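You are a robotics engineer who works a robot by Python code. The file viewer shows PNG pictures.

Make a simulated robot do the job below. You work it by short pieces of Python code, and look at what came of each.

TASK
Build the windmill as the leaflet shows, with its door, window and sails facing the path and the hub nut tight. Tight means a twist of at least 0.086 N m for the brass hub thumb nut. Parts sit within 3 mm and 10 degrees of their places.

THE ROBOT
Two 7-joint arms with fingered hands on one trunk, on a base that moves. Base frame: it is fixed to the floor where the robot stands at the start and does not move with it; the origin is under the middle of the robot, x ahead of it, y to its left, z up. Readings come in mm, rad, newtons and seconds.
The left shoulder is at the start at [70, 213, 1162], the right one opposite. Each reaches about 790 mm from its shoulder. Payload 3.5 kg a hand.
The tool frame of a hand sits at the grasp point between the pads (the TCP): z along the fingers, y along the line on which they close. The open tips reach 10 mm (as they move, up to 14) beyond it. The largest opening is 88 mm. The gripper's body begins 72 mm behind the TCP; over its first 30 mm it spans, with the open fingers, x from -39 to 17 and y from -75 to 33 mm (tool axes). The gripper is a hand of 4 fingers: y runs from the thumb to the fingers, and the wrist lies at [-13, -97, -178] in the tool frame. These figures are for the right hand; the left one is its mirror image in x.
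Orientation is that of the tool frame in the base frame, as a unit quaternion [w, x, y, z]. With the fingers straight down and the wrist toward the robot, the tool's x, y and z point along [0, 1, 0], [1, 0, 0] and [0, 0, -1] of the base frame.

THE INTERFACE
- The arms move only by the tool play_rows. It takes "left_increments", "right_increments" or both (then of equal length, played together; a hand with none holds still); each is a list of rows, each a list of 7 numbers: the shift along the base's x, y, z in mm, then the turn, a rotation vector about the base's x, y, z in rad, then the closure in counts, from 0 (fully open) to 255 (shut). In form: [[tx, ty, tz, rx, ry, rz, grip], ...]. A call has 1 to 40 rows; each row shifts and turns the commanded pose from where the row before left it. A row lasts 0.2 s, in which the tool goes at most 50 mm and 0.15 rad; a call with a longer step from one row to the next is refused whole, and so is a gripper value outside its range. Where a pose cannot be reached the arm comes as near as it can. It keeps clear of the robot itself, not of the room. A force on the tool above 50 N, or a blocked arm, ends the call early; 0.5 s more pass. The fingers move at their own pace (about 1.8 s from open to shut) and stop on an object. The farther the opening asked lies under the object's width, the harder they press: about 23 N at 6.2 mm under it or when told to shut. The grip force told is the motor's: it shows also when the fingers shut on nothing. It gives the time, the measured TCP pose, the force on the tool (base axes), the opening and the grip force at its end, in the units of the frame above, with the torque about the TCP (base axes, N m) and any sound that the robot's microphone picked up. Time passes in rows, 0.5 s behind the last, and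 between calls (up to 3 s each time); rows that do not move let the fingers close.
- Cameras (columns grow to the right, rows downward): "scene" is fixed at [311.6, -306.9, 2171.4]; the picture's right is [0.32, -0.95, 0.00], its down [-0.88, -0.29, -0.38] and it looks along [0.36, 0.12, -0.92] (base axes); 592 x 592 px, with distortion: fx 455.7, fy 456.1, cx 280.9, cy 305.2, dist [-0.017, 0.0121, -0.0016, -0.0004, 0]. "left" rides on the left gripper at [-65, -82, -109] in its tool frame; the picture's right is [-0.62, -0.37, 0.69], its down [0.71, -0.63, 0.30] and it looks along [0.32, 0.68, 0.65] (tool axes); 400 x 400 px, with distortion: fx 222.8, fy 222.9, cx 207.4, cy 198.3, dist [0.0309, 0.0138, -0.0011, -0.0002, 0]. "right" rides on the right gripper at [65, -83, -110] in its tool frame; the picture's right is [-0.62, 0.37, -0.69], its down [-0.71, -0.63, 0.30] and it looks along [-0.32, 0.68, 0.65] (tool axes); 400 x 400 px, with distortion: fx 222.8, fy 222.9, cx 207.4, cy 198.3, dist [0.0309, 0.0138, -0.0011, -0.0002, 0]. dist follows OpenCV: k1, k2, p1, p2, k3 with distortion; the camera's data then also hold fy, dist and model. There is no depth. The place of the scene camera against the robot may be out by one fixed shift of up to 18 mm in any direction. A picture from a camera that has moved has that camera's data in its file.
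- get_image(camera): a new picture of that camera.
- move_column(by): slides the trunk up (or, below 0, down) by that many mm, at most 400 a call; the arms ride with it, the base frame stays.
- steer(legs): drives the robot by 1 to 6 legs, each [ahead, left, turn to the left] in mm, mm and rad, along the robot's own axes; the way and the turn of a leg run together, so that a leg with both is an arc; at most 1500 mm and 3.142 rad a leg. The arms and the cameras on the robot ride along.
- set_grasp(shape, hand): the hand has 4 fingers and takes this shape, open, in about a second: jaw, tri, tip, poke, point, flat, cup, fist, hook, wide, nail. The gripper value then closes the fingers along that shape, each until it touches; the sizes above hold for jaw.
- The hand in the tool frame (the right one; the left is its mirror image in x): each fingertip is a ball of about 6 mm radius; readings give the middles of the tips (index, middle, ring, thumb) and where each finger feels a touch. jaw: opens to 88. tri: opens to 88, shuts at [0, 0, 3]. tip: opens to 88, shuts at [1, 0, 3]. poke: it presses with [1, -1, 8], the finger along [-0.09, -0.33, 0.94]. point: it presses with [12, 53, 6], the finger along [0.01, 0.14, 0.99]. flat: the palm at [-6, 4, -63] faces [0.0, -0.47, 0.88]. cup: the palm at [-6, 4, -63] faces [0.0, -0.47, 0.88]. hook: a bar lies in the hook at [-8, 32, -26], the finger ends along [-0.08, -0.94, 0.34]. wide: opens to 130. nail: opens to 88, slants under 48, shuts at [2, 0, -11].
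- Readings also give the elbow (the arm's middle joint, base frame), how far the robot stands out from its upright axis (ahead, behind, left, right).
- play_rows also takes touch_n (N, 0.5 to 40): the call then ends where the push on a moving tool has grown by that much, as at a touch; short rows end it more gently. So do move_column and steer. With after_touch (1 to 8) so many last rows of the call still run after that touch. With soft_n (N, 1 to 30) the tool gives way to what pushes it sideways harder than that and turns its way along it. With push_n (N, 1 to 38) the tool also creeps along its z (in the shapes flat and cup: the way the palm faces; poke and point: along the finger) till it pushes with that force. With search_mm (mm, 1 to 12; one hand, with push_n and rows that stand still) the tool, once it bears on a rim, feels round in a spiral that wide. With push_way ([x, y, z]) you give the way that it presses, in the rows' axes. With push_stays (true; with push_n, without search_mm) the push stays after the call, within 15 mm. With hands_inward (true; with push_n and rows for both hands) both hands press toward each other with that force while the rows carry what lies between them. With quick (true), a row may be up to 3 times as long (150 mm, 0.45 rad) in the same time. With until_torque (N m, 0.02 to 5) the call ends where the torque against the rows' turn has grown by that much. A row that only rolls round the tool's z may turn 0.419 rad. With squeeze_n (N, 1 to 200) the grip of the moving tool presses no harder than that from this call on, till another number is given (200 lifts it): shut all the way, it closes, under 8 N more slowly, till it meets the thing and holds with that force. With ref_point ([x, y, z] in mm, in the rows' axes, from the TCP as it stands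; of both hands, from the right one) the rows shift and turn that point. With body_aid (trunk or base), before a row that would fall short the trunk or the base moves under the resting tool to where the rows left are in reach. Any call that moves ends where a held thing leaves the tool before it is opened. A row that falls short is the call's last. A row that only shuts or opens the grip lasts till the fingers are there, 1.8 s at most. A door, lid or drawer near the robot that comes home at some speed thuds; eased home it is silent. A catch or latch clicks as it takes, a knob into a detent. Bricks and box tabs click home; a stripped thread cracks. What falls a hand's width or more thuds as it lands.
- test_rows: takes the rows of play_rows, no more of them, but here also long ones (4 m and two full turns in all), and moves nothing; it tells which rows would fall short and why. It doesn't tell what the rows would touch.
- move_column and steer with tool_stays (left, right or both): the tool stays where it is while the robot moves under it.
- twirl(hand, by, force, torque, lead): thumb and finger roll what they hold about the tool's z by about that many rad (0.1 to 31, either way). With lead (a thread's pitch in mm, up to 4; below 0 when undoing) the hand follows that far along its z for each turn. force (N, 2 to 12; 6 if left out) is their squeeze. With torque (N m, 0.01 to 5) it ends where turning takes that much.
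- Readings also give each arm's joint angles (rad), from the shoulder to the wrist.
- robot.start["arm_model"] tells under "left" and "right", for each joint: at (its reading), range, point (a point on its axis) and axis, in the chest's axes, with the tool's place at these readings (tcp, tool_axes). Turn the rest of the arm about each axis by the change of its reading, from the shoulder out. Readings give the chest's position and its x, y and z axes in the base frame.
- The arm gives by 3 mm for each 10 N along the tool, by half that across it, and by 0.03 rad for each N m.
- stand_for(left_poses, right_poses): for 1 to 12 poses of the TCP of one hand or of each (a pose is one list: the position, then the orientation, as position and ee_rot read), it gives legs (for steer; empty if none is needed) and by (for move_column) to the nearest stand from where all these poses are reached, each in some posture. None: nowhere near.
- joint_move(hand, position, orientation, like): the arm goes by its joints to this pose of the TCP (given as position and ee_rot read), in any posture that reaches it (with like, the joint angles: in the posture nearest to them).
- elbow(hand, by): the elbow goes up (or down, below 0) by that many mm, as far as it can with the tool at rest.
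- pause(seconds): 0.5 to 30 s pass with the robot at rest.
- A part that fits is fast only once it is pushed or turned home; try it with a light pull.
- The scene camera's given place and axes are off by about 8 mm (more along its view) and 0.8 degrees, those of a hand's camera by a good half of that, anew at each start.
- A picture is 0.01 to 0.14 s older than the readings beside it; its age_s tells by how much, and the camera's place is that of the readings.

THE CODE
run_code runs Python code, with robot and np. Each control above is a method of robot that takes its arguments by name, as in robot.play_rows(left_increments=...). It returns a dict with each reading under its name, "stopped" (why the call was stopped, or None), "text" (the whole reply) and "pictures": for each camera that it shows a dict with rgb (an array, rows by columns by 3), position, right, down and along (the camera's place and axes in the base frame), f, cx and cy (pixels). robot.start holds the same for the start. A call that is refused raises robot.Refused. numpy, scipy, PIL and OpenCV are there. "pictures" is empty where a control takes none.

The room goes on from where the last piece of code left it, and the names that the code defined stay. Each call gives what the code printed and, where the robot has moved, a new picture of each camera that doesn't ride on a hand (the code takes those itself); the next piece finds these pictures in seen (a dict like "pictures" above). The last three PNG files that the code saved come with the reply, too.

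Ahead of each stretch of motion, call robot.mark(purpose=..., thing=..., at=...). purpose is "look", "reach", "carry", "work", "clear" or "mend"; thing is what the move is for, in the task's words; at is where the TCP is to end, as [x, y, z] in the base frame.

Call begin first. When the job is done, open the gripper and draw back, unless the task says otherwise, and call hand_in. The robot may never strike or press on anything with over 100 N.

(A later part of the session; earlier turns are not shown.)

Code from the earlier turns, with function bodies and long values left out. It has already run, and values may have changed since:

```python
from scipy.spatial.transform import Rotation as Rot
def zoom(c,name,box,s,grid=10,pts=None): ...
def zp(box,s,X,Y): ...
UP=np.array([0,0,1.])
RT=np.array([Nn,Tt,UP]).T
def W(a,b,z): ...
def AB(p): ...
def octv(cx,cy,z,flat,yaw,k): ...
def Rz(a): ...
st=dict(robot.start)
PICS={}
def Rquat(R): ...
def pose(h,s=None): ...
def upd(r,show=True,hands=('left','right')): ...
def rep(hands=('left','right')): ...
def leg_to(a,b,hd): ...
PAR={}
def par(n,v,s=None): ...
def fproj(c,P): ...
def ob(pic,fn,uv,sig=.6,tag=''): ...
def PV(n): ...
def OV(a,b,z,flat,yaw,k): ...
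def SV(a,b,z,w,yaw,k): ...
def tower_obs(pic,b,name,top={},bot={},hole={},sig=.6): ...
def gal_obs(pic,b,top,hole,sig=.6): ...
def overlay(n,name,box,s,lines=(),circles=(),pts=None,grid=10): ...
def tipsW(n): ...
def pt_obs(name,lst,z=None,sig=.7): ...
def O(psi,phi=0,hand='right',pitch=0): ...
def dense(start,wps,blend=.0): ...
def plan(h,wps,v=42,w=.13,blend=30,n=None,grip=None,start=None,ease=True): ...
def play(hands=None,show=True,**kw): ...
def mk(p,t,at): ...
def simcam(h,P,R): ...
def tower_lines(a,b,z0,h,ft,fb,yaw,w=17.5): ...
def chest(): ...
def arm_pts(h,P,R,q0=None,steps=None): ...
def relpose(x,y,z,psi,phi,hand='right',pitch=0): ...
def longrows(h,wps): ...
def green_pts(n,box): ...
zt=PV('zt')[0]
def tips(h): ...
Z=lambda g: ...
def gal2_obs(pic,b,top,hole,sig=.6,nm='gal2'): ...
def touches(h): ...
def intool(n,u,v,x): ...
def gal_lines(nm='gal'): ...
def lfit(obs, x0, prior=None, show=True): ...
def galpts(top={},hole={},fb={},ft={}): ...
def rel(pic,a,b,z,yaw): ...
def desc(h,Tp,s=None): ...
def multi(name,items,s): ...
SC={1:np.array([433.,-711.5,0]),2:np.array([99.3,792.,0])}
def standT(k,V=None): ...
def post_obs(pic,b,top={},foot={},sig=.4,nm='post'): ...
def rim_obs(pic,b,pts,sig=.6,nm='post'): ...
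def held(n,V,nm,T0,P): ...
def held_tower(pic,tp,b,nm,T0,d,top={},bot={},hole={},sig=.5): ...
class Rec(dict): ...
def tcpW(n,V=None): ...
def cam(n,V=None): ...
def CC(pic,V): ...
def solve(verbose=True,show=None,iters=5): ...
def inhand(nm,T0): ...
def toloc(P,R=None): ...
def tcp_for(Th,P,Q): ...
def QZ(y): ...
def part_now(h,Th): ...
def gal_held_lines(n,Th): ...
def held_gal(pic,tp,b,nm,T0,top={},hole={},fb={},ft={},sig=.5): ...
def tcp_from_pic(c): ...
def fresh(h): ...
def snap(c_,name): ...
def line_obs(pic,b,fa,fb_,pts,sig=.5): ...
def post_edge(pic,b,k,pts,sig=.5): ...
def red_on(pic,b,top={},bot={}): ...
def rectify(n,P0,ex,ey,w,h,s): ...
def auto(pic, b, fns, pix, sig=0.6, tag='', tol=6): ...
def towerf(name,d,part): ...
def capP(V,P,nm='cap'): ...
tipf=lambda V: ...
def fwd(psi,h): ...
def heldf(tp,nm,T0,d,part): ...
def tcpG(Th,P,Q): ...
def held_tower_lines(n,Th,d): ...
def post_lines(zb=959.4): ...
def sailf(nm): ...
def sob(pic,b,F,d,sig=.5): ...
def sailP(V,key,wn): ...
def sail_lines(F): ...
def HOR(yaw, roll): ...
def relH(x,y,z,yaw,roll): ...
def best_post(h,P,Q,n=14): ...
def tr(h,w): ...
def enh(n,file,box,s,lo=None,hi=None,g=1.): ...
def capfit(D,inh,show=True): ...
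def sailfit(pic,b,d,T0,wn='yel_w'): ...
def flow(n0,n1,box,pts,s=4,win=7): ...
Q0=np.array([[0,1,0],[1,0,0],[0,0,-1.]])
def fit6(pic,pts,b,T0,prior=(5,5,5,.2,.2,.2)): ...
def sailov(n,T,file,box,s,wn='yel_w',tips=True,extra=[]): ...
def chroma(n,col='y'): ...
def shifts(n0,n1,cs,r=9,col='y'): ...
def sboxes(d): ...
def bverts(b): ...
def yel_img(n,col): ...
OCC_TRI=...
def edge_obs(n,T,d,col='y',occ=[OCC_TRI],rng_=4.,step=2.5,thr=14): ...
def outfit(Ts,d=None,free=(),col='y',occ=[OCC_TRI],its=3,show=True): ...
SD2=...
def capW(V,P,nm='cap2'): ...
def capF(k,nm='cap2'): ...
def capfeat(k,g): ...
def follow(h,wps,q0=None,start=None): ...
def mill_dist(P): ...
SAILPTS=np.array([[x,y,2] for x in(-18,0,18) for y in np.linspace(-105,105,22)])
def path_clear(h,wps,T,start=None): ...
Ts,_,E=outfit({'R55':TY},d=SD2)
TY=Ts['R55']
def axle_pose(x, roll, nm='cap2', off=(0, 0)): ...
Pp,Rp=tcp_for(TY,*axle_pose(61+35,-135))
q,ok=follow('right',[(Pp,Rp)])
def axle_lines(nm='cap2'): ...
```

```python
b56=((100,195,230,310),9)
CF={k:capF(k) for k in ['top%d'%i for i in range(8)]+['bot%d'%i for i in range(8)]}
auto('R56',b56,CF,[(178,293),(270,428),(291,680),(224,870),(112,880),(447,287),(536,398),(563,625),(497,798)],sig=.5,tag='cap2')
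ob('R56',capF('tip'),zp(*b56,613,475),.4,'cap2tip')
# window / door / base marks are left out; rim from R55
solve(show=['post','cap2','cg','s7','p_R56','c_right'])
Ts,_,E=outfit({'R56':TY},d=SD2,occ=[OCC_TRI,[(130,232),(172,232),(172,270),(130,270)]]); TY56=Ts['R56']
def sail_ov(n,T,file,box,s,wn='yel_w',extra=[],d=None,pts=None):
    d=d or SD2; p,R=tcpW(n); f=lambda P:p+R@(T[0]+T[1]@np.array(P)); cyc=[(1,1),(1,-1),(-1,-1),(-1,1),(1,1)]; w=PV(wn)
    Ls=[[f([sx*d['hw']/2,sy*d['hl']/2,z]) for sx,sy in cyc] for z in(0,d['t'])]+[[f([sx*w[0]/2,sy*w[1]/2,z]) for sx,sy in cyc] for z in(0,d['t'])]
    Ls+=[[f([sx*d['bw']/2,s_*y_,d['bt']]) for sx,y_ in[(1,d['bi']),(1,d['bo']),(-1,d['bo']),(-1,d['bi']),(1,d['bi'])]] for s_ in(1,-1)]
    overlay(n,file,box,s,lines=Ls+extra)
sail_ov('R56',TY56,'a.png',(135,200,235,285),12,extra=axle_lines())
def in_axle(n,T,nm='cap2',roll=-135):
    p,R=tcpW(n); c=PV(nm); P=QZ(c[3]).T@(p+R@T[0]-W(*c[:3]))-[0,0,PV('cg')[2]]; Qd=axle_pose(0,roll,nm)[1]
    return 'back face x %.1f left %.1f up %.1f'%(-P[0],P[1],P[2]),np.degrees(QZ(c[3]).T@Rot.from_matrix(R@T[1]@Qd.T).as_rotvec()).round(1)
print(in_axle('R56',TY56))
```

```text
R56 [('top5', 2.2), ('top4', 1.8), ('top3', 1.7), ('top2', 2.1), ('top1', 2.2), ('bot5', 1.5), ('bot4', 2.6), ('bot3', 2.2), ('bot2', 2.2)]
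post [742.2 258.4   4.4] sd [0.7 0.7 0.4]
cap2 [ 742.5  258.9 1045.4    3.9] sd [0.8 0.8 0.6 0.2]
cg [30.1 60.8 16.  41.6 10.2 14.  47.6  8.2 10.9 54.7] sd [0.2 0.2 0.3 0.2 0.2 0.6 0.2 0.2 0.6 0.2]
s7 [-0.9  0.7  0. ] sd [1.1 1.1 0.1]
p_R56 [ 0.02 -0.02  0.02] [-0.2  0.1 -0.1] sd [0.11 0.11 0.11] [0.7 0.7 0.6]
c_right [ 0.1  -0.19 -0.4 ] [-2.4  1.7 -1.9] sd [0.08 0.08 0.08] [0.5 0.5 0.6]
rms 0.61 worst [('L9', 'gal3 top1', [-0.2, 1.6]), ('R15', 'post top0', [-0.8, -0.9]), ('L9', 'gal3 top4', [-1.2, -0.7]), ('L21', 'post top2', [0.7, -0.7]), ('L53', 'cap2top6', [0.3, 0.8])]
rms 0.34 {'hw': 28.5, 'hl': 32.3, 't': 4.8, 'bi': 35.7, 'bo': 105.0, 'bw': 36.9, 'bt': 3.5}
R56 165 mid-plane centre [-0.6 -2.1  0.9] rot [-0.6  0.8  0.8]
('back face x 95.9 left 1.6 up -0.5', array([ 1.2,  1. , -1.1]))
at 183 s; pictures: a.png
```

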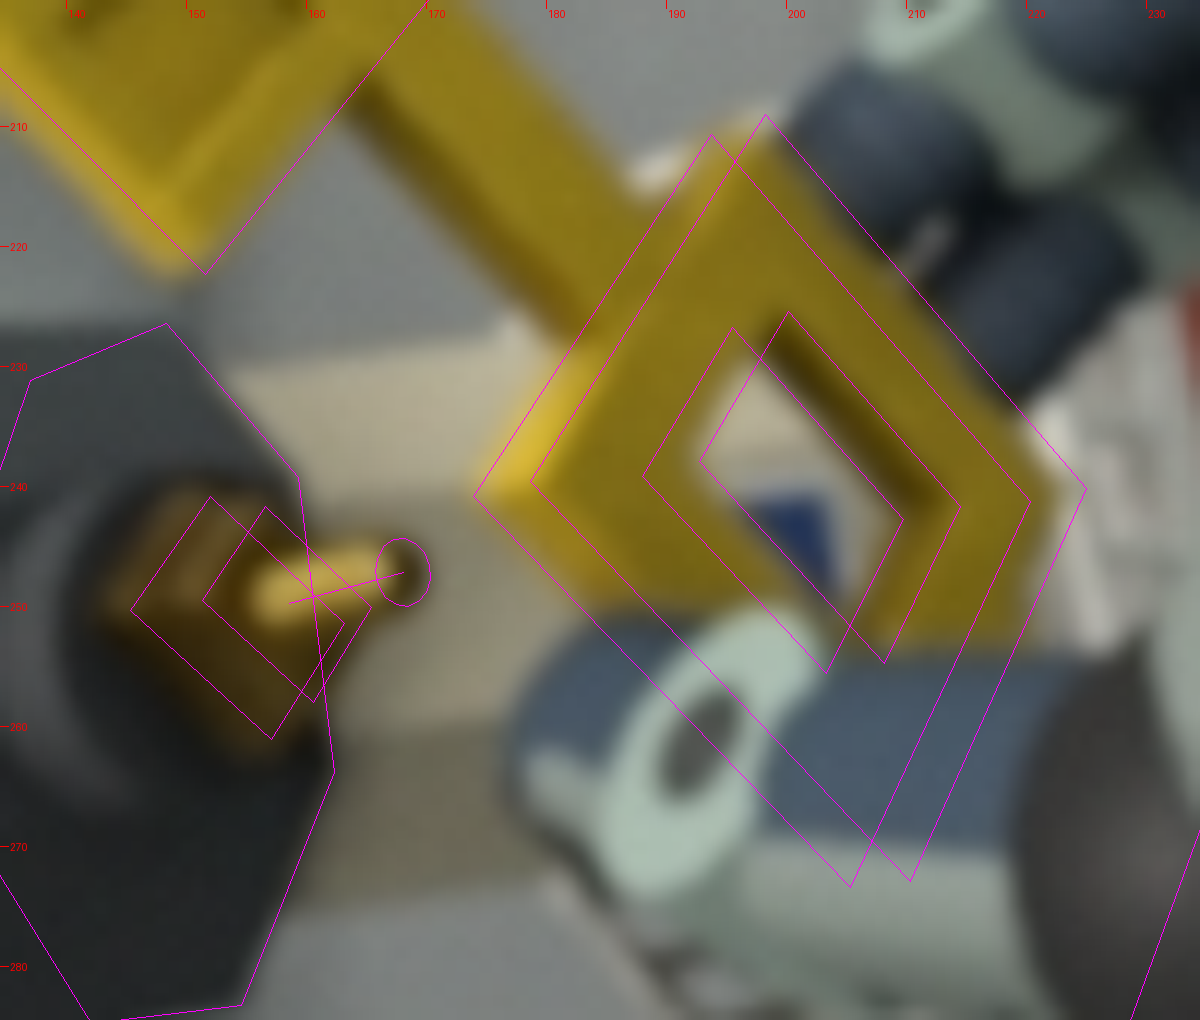

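```python
cen=TY56[0]+TY56[1]@np.array([0,0,2.4])+np.array([.2,-.2,0]); Rn=Rot.from_rotvec(np.radians([0,.6,.6])).as_matrix()@Q0; TY=(cen-Rn@np.array([0,0,2.4]),Rn)
w=[tcpG(TY,*axle_pose(72,-135)),tcpG(TY,*axle_pose(51,-135))]
mk('carry','yellow sail',toloc(w[-1][0]))
play(right=plan('right',w,v=12,blend=5,start=tcpW('R56')))
snap('right','R57'); print(in_axle('R57',TY))
bH=(135,200,235,285)
sail_ov('R57',TY,'a.png',bH,12,extra=axle_lines()); enh('R57','b.png',bH,12,10,170,.8)
```

```text
t 184.8 stopped: None | robot [-72.5, 427.9, 0.223] [ 25.6 433.2] chest z 1163.4
  right AB [ 688.8  251.9 1059.2] F [0.4 0.6 0.2] T [-0.01, -0.03, 0.02] w 23.1 gf 7.5 q [2.251, -0.035, 0.49, 1.695, 0.949, 0.436, 2.726]
   right_touch [[7.3, 12.8, 3.4], [-7.0, 12.8, 3.1], None, [0.5, -14.8, 1.7]]
  >> ['right_touch: [[7.3, 12.8, 3.4], [-7.0, 12.8, 3.1], -, [0.5, -14.8, 1.7]]', "right joints allow a turn about the tool's z of: [2.967, -0.698]"]
('back face x 50.3 left 0.1 up -0.7', array([0.6, 0.3, 0. ]))
at 185 s; pictures: scene, a.png, b.png
```

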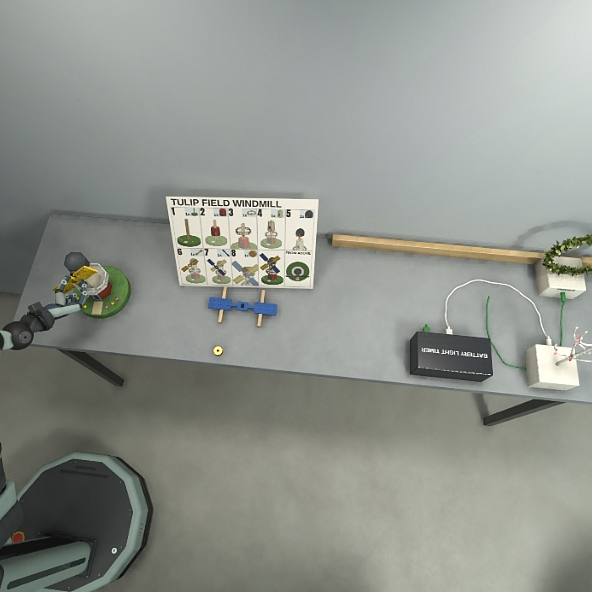

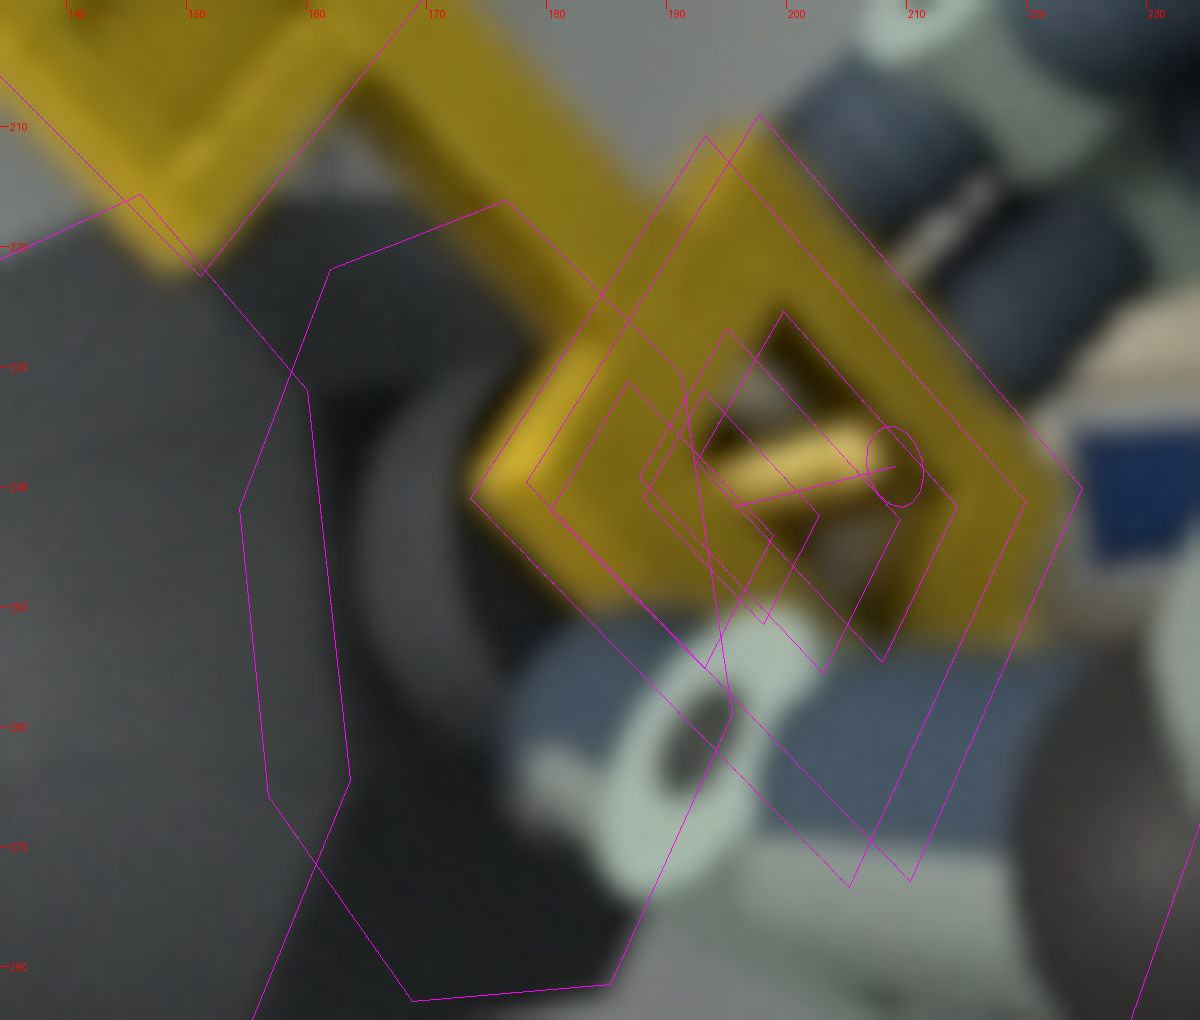

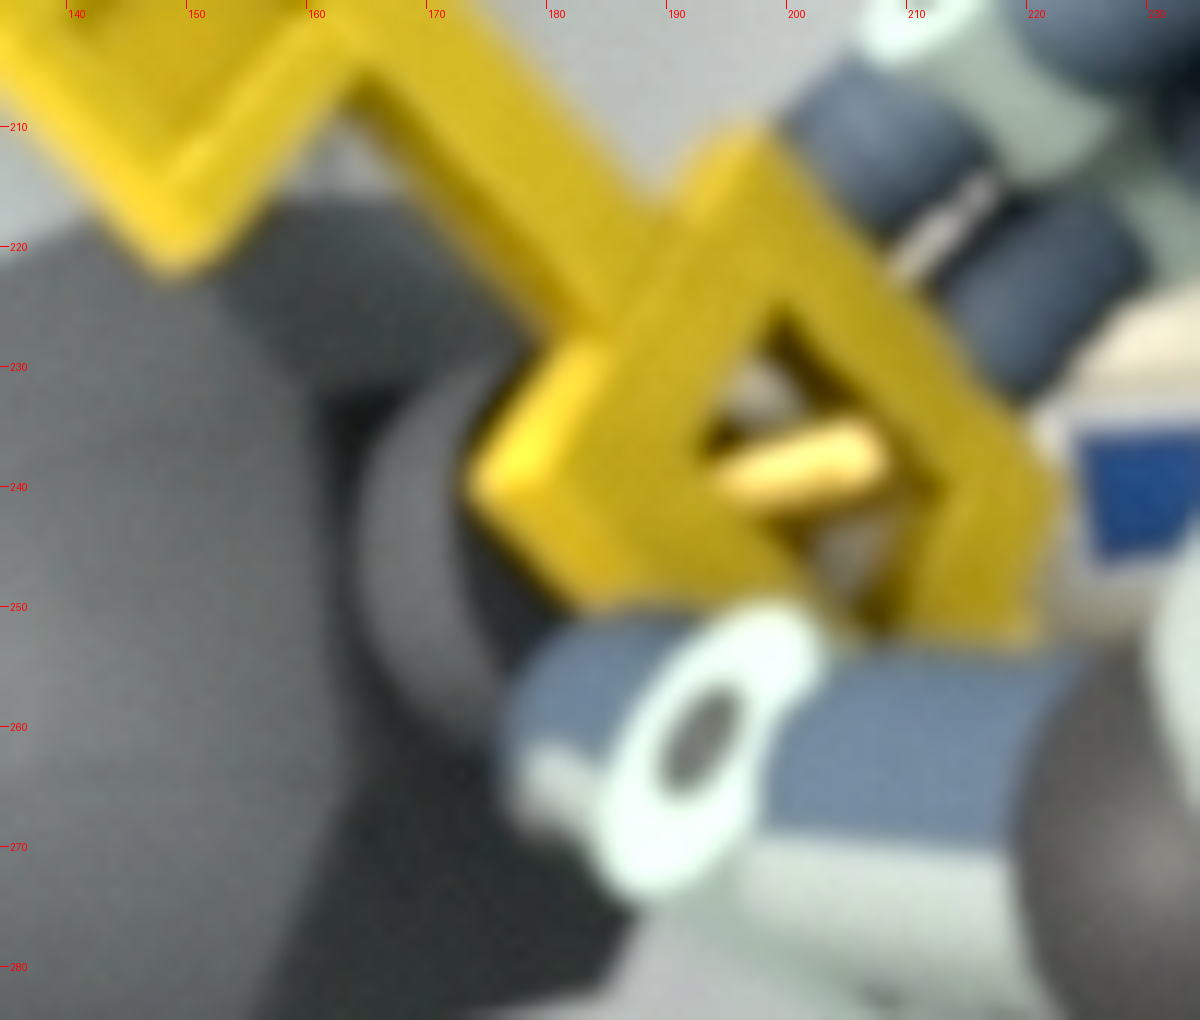

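```python
ax=QZ(PV('cap2')[3])[:,0]
rows=[[*(ax*2+UP*.4),0,0,0,255]]+[[*(ax*2),0,0,0,255]]*5+[[*(ax*1.5),0,0,0,255]]*4
mk('carry','yellow sail',pose('right')[0]+ax*15.5)
play(right=rows,touch_n=2.5)
snap('right','R58'); print(in_axle('R58',TY))
sail_ov('R58',TY,'a.png',bH,12,extra=axle_lines()); zoom(PICS['R58'],'b.png',(0,0,400,400),2.5)
```

```text
t 186.6 stopped: stopped in row 6 (right hand): the force on the tool changed by as much as was asked; the commanded pose now lies on the row's line, as far along as the tool got | robot [-72.5, 427.9, 0.223] [ 25.6 433.2] chest z 1163.3
  right AB [ 696.5  252.7 1060.9] F [-1.3 -0.8  1.4] T [-0.02, -0.02, -0.05] w 23.5 gf 8.0 q [2.239, -0.038, 0.489, 1.655, 0.935, 0.424, 2.7]
   right_touch [[6.9, 13.3, 2.7], [-6.6, 12.4, 1.8], None, [-0.3, -15.1, 1.9]]
  >> ['right_touch: [[6.9, 13.3, 2.7], [-6.6, 12.4, 1.8], -, [-0.3, -15.1, 1.9]]', "right joints allow a turn about the tool's z of: [2.967, -0.698]", "stopped in row 6 (right hand): the force on the tool changed by as much as was asked; the commanded pose now lies on the row's line, as far along as the tool got"]
('back face x 43.4 left 0.7 up 0.9', array([ 0.6,  0.2, -0.1]))
at 187 s; pictures: scene, a.png, b.png
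```

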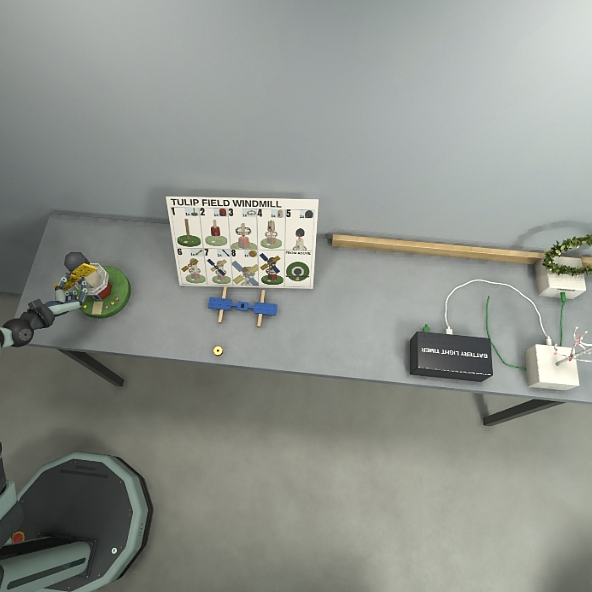

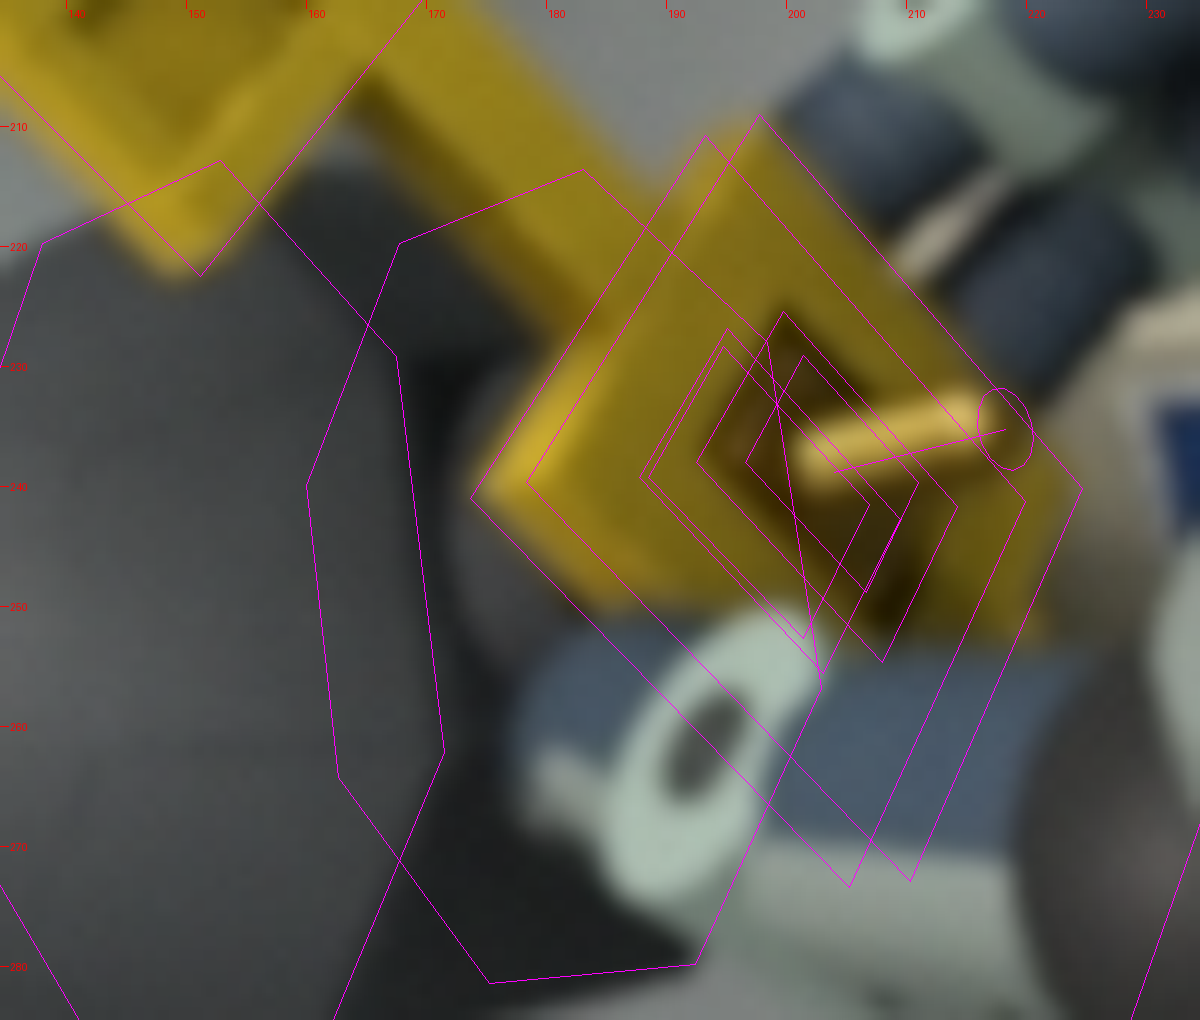

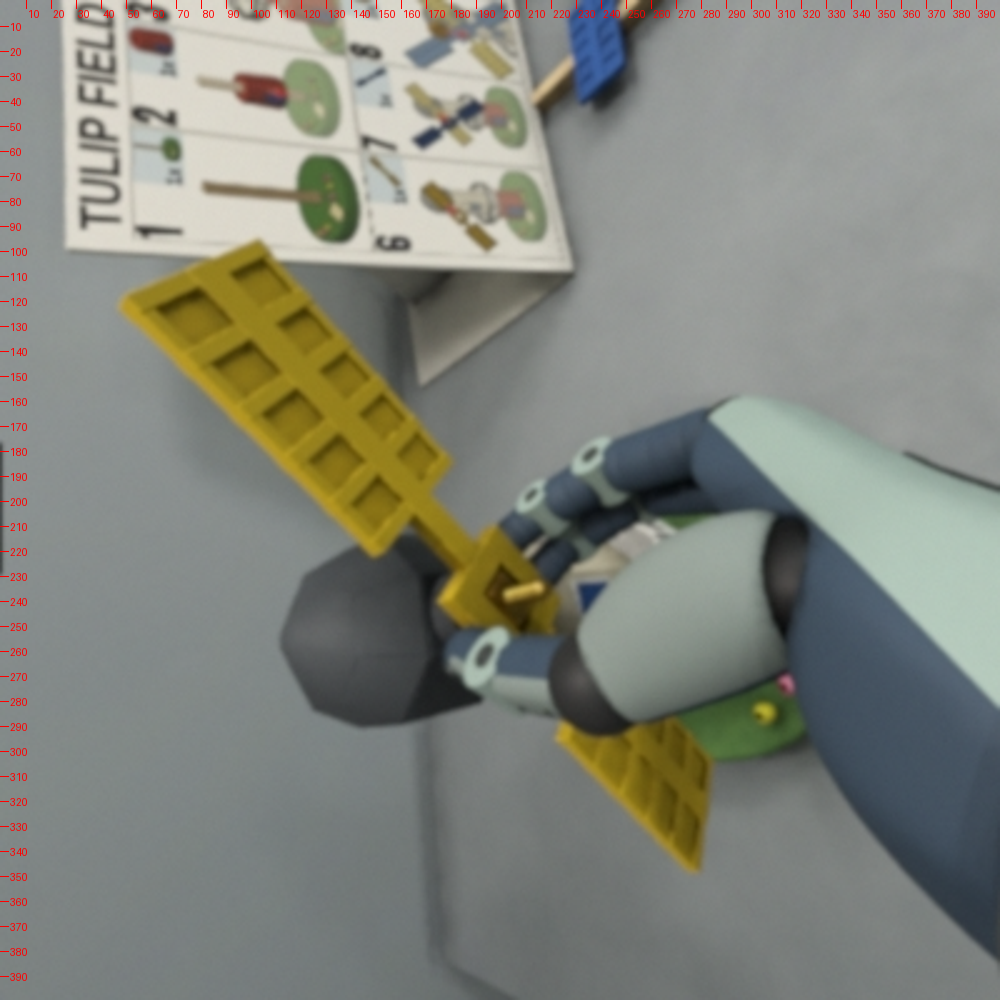

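```python
bK=(170,208,228,262)
ims=[snap('right','tmp')['rgb'].astype(float) for _ in range(4)]; PICS['R58']['rgb']=(np.mean(ims+[PICS['R58']['rgb']],0))
enh('R58','a.png',bK,20,5,140,.6); enh('R57','b.png',bK,20,5,140,.6); enh('R56','c.png',bK,20,5,140,.6)
```

```text
at 187 s; pictures: a.png, b.png, c.png
```

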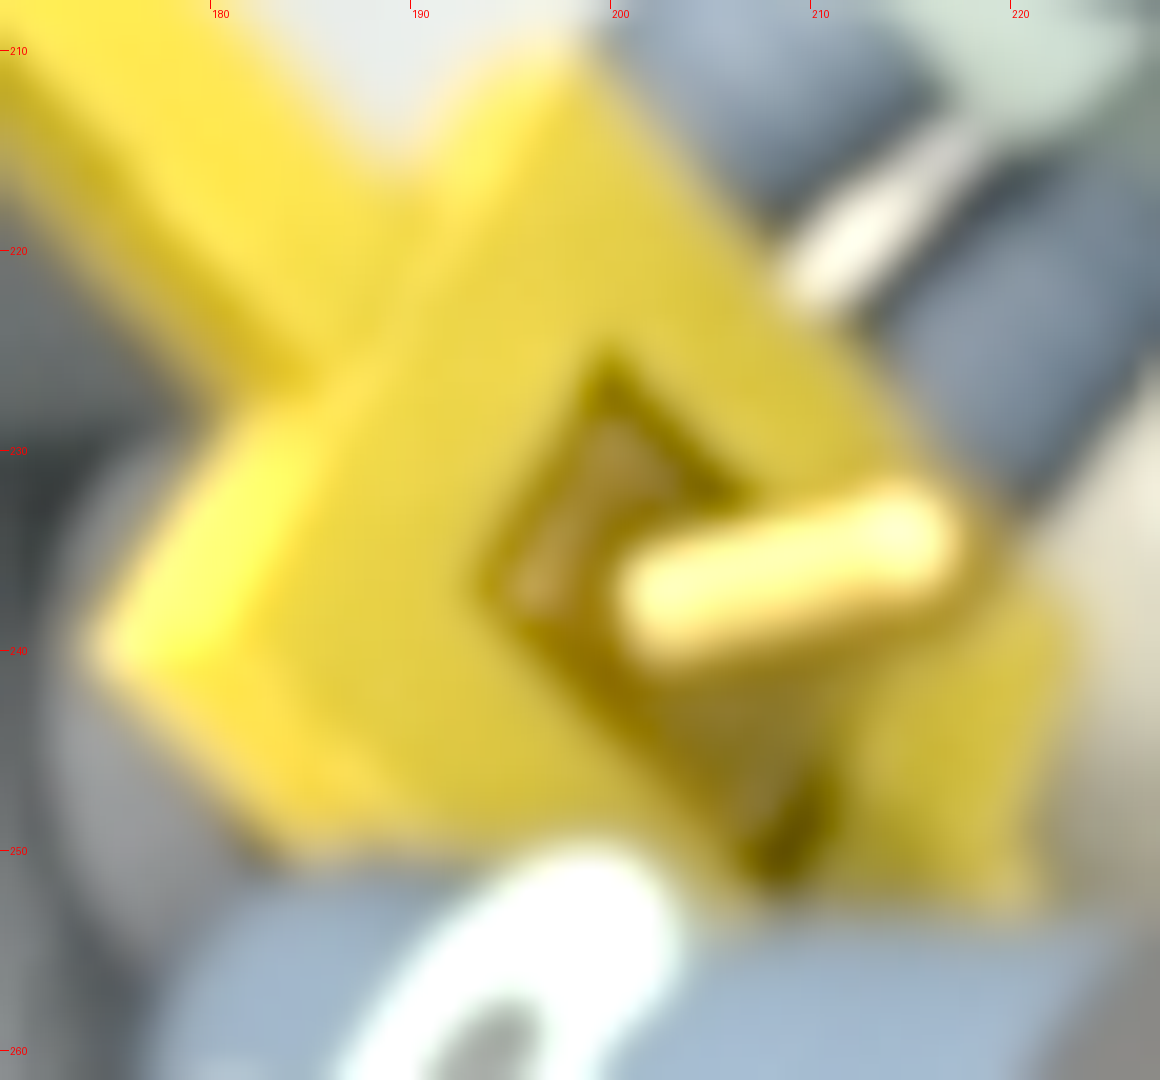

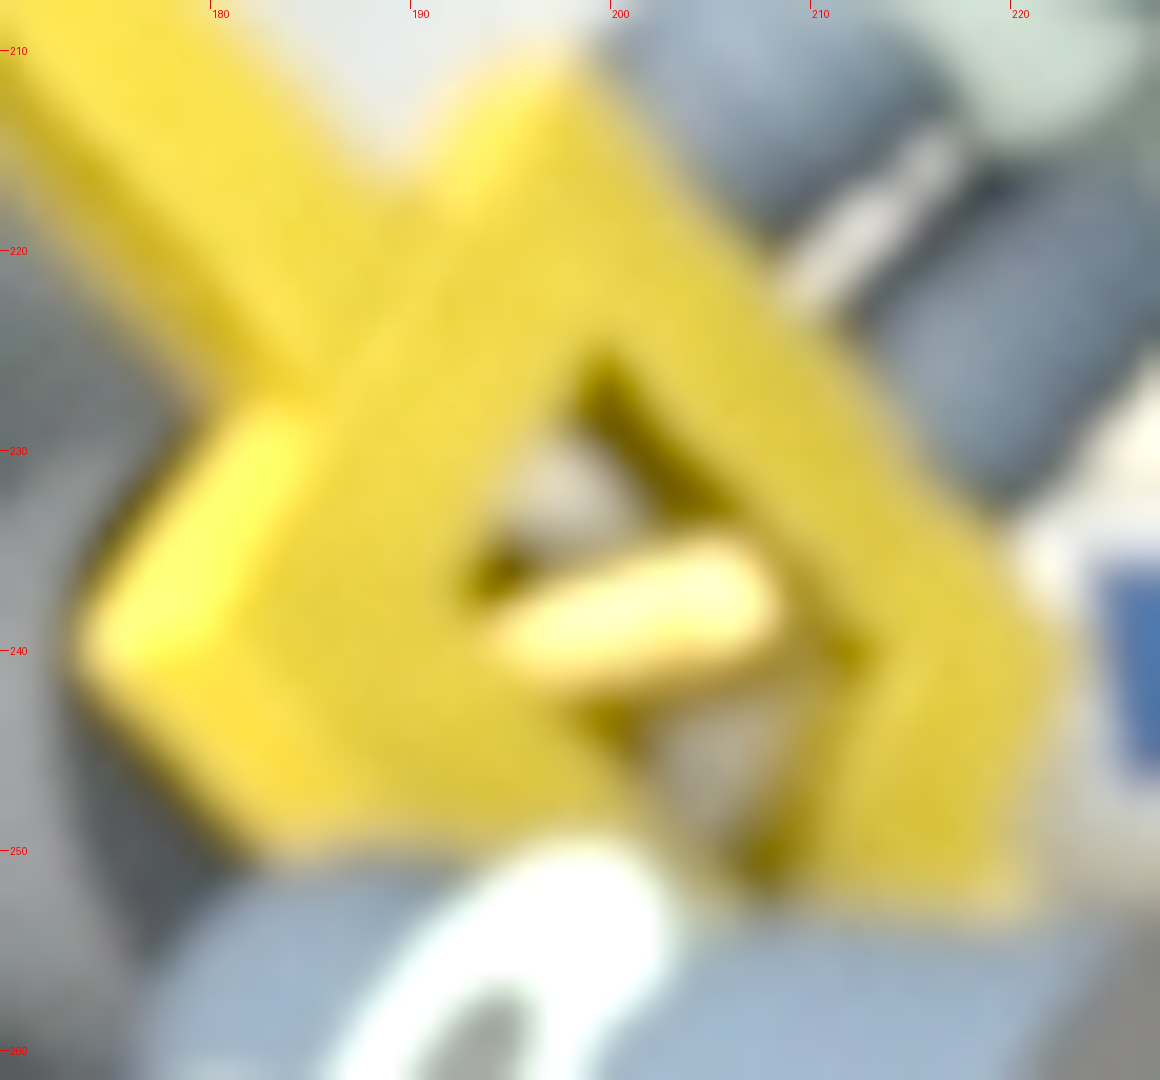

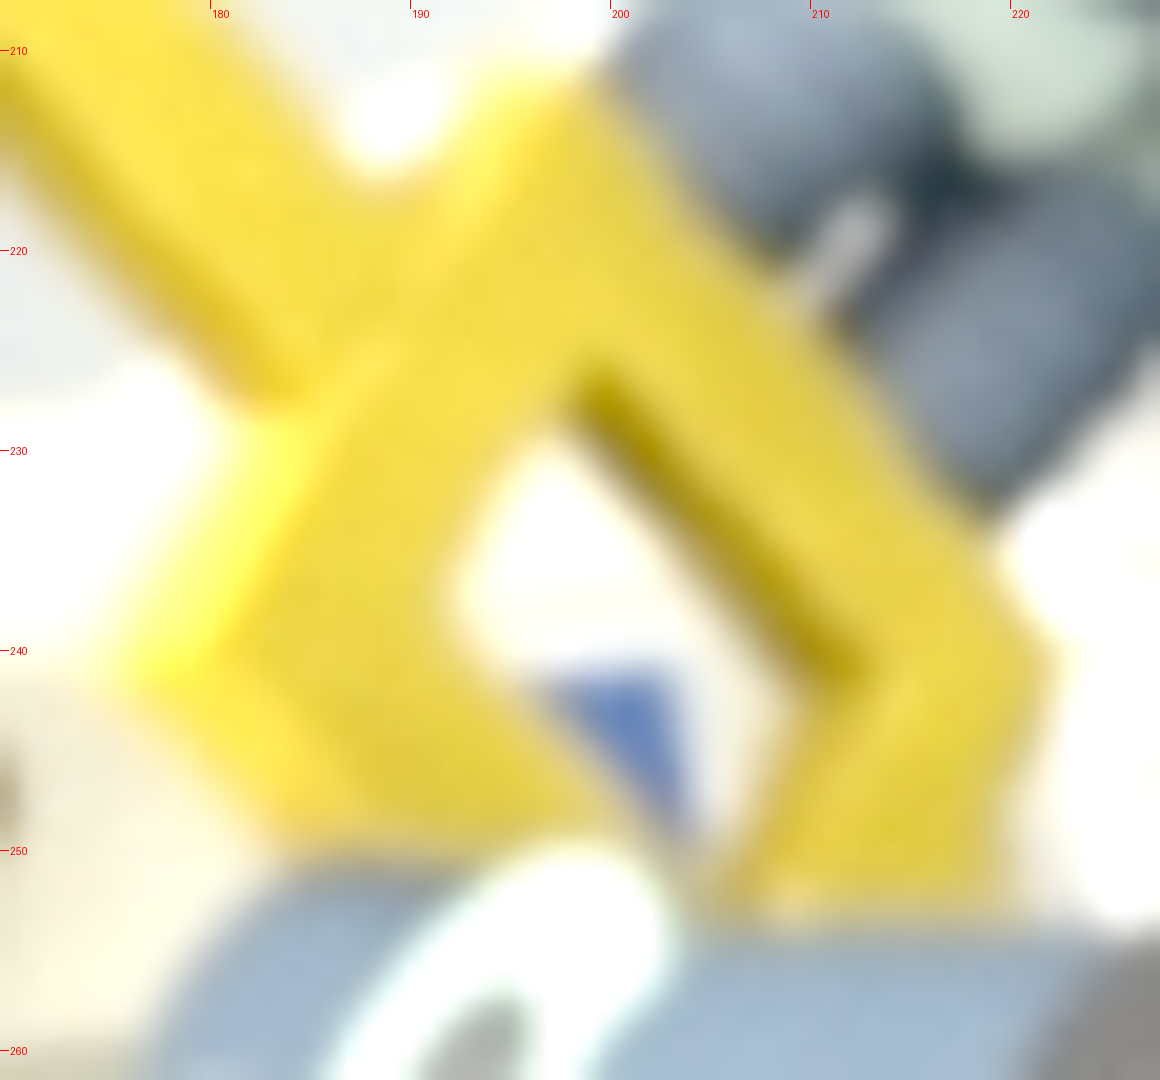

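```python
r=robot.pause(seconds=.8); upd(r,False)
def Fax(F): return (QZ(PV('cap2')[3]).T@np.array(F)).round(2)
print([ln for ln in r['text'].split('\n') if 'force' in ln or 'torque' in ln]); print({k:v for k,v in r.items() if 'mean' in k}); print(Fax(r['right_mean force']) if 'right_mean force' in r else None)
```

```text
['left_contact_force: [-0.1, 0.6, -0.5]', 'left_mean force: [0.06, -0.59, -0.4]', 'left_wrist_torque: [-0.01, -0.03, 0.0]', 'left_grip_force: 0.0', 'right_contact_force: [-0.6, -1.0, 0.8]', 'right_mean force: [-0.85, -0.73, 1.1]', 'right_wrist_torque: [0.0, -0.02, 0.01]', 'right_grip_force: 8.0']
{'left_mean force': [0.06, -0.59, -0.4], 'right_mean force': [-0.85, -0.73, 1.1]}
[-1.  -0.5  1.1]
at 187 s; pictures: scene
```

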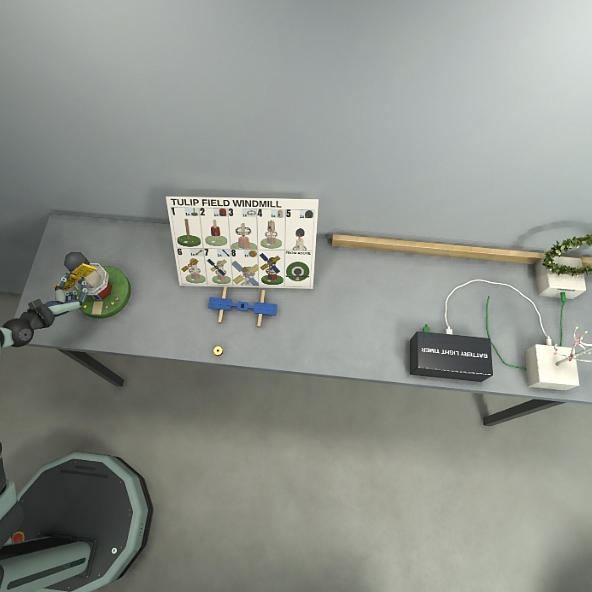

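```python
lf=QZ(PV('cap2')[3])[:,1]
rows=[[*(ax*-.6+UP*.9-lf*.35),0,0,0,255]]+[[*(ax*1.5),0,0,0,255]]*6
mk('work','yellow sail',pose('right')[0]+ax*7.5)
r=play(right=rows,touch_n=3)
snap('right','R59'); print(in_axle('R59',TY),Fax(st['right_contact_force']))
sail_ov('R59',TY,'a.png',bH,12,extra=axle_lines()); overlay('R59','b.png',(0,0,400,400),2.5,lines=post_lines()[-2:])
```

```text
t 189.4 stopped: stopped in row 7 (right hand): the force on the tool changed by as much as was asked; the commanded pose now lies on the row's line, as far along as the tool got | robot [-72.5, 427.9, 0.223] [ 25.6 433.2] chest z 1163.3
  right AB [ 701.8  253.7 1061.2] F [-1.7 -0.3  0.5] T [0.03, -0.01, 0.0] w 24.8 gf 8.0 q [2.232, -0.038, 0.485, 1.627, 0.923, 0.414, 2.679]
   right_touch [[6.6, 12.9, 4.1], [-6.7, 13.1, 2.6], None, [1.2, -14.7, 2.8]]
  >> ['right_touch: [[6.6, 12.9, 4.1], [-6.7, 13.1, 2.6], -, [1.2, -14.7, 2.8]]', "right joints allow a turn about the tool's z of: [2.967, -0.698]", "stopped in row 7 (right hand): the force on the tool changed by as much as was asked; the commanded pose now lies on the row's line, as far along as the tool got"]
('back face x 37.5 left 0.2 up 1.6', array([ 0.6,  0.3, -0.1])) [-1.7 -0.2  0.5]
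at 189 s; pictures: scene, a.png, b.png
```

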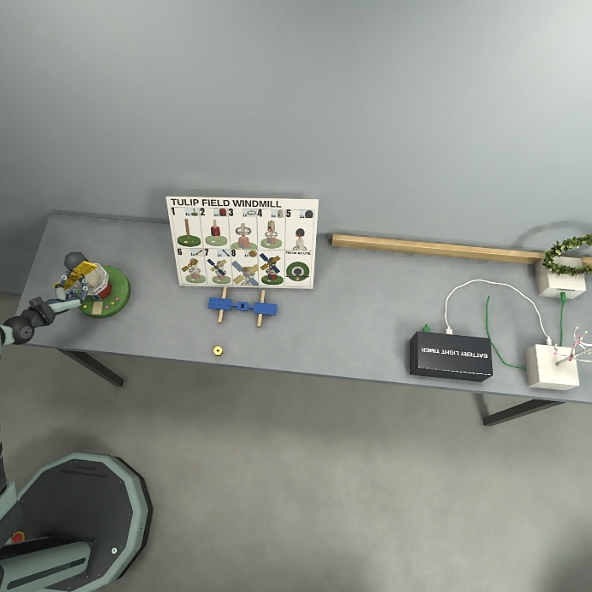

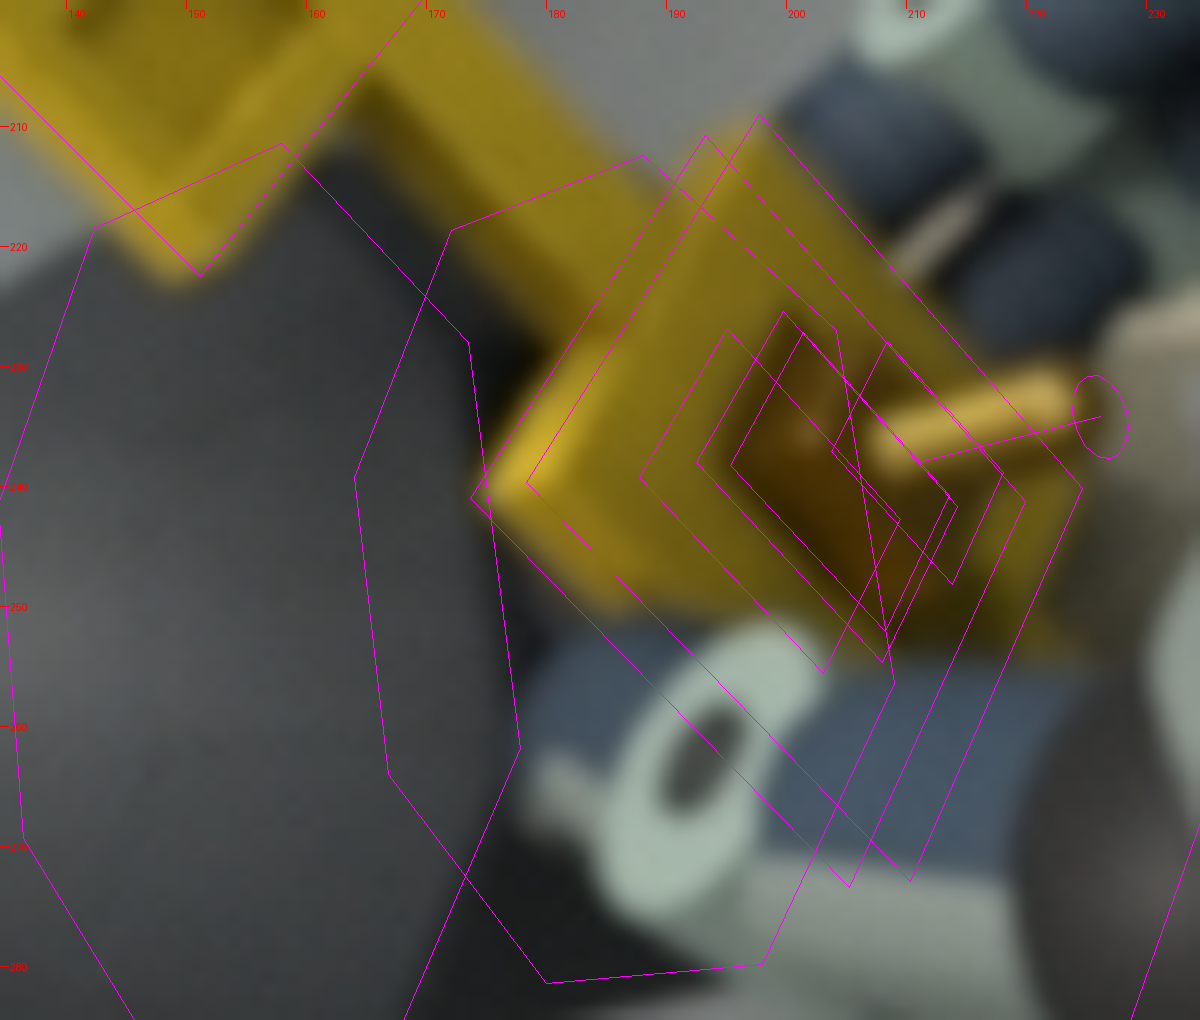

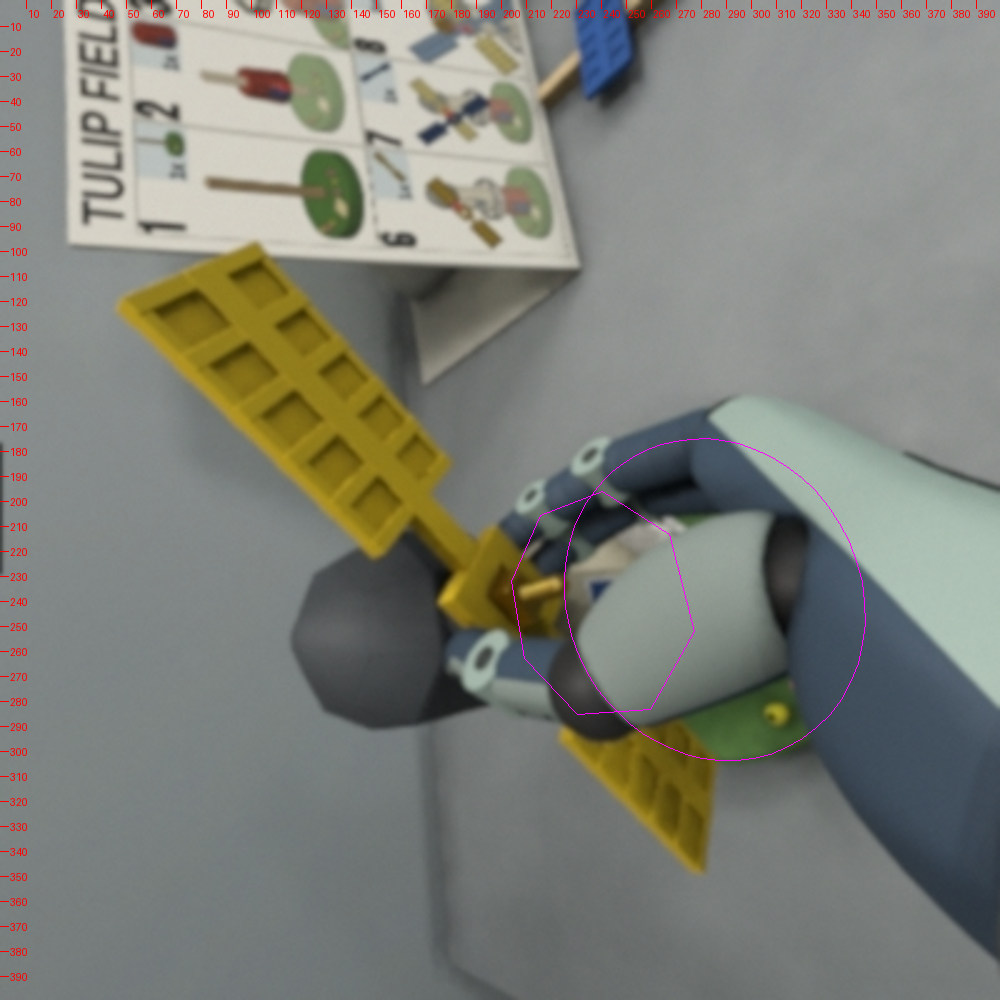

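```python
p,R=pose('right'); mk('clear','yellow sail',p-ax*45)
play(right=[Z(135)])
play(right=plan('right',[(p-ax*45,R)],v=18,grip=135))
snap('right','R60'); overlay('R60','a.png',(0,0,400,400),2.5,lines=post_lines()[-2:]); overlay('R60','b.png',(100,195,230,310),9,lines=axle_lines())
```

```text
t 190.8 stopped: None | robot [-72.4, 427.9, 0.223] [ 25.7 433.2] chest z 1163.3
  right AB [ 702.9  253.1 1061.5] F [ 0.8  0.3 -0.9] T [-0.01, 0.0, 0.0] w 40.8 gf 0.1 q [2.232, -0.038, 0.483, 1.625, 0.923, 0.414, 2.677]
  >> ['left_mean force: [-0.09, 0.06, -0.03]', 'right_mean force: [-0.79, 0.04, 0.11]', "right joints allow a turn about the tool's z of: [2.967, -0.698]"]
t 192.0 stopped: None | robot [-72.5, 427.9, 0.223] [ 25.6 433.2] chest z 1163.3
  right AB [ 656.5  250.3 1059.7] F [ 0.3  0.2 -0.2] T [0.01, 0.01, -0.02] w 40.8 gf 0.0 q [2.302, -0.024, 0.524, 1.848, 1.025, 0.478, 2.836]
  >> ["right joints allow a turn about the tool's z of: [2.269, -0.524]"]
at 192 s; pictures: scene, a.png, b.png
```

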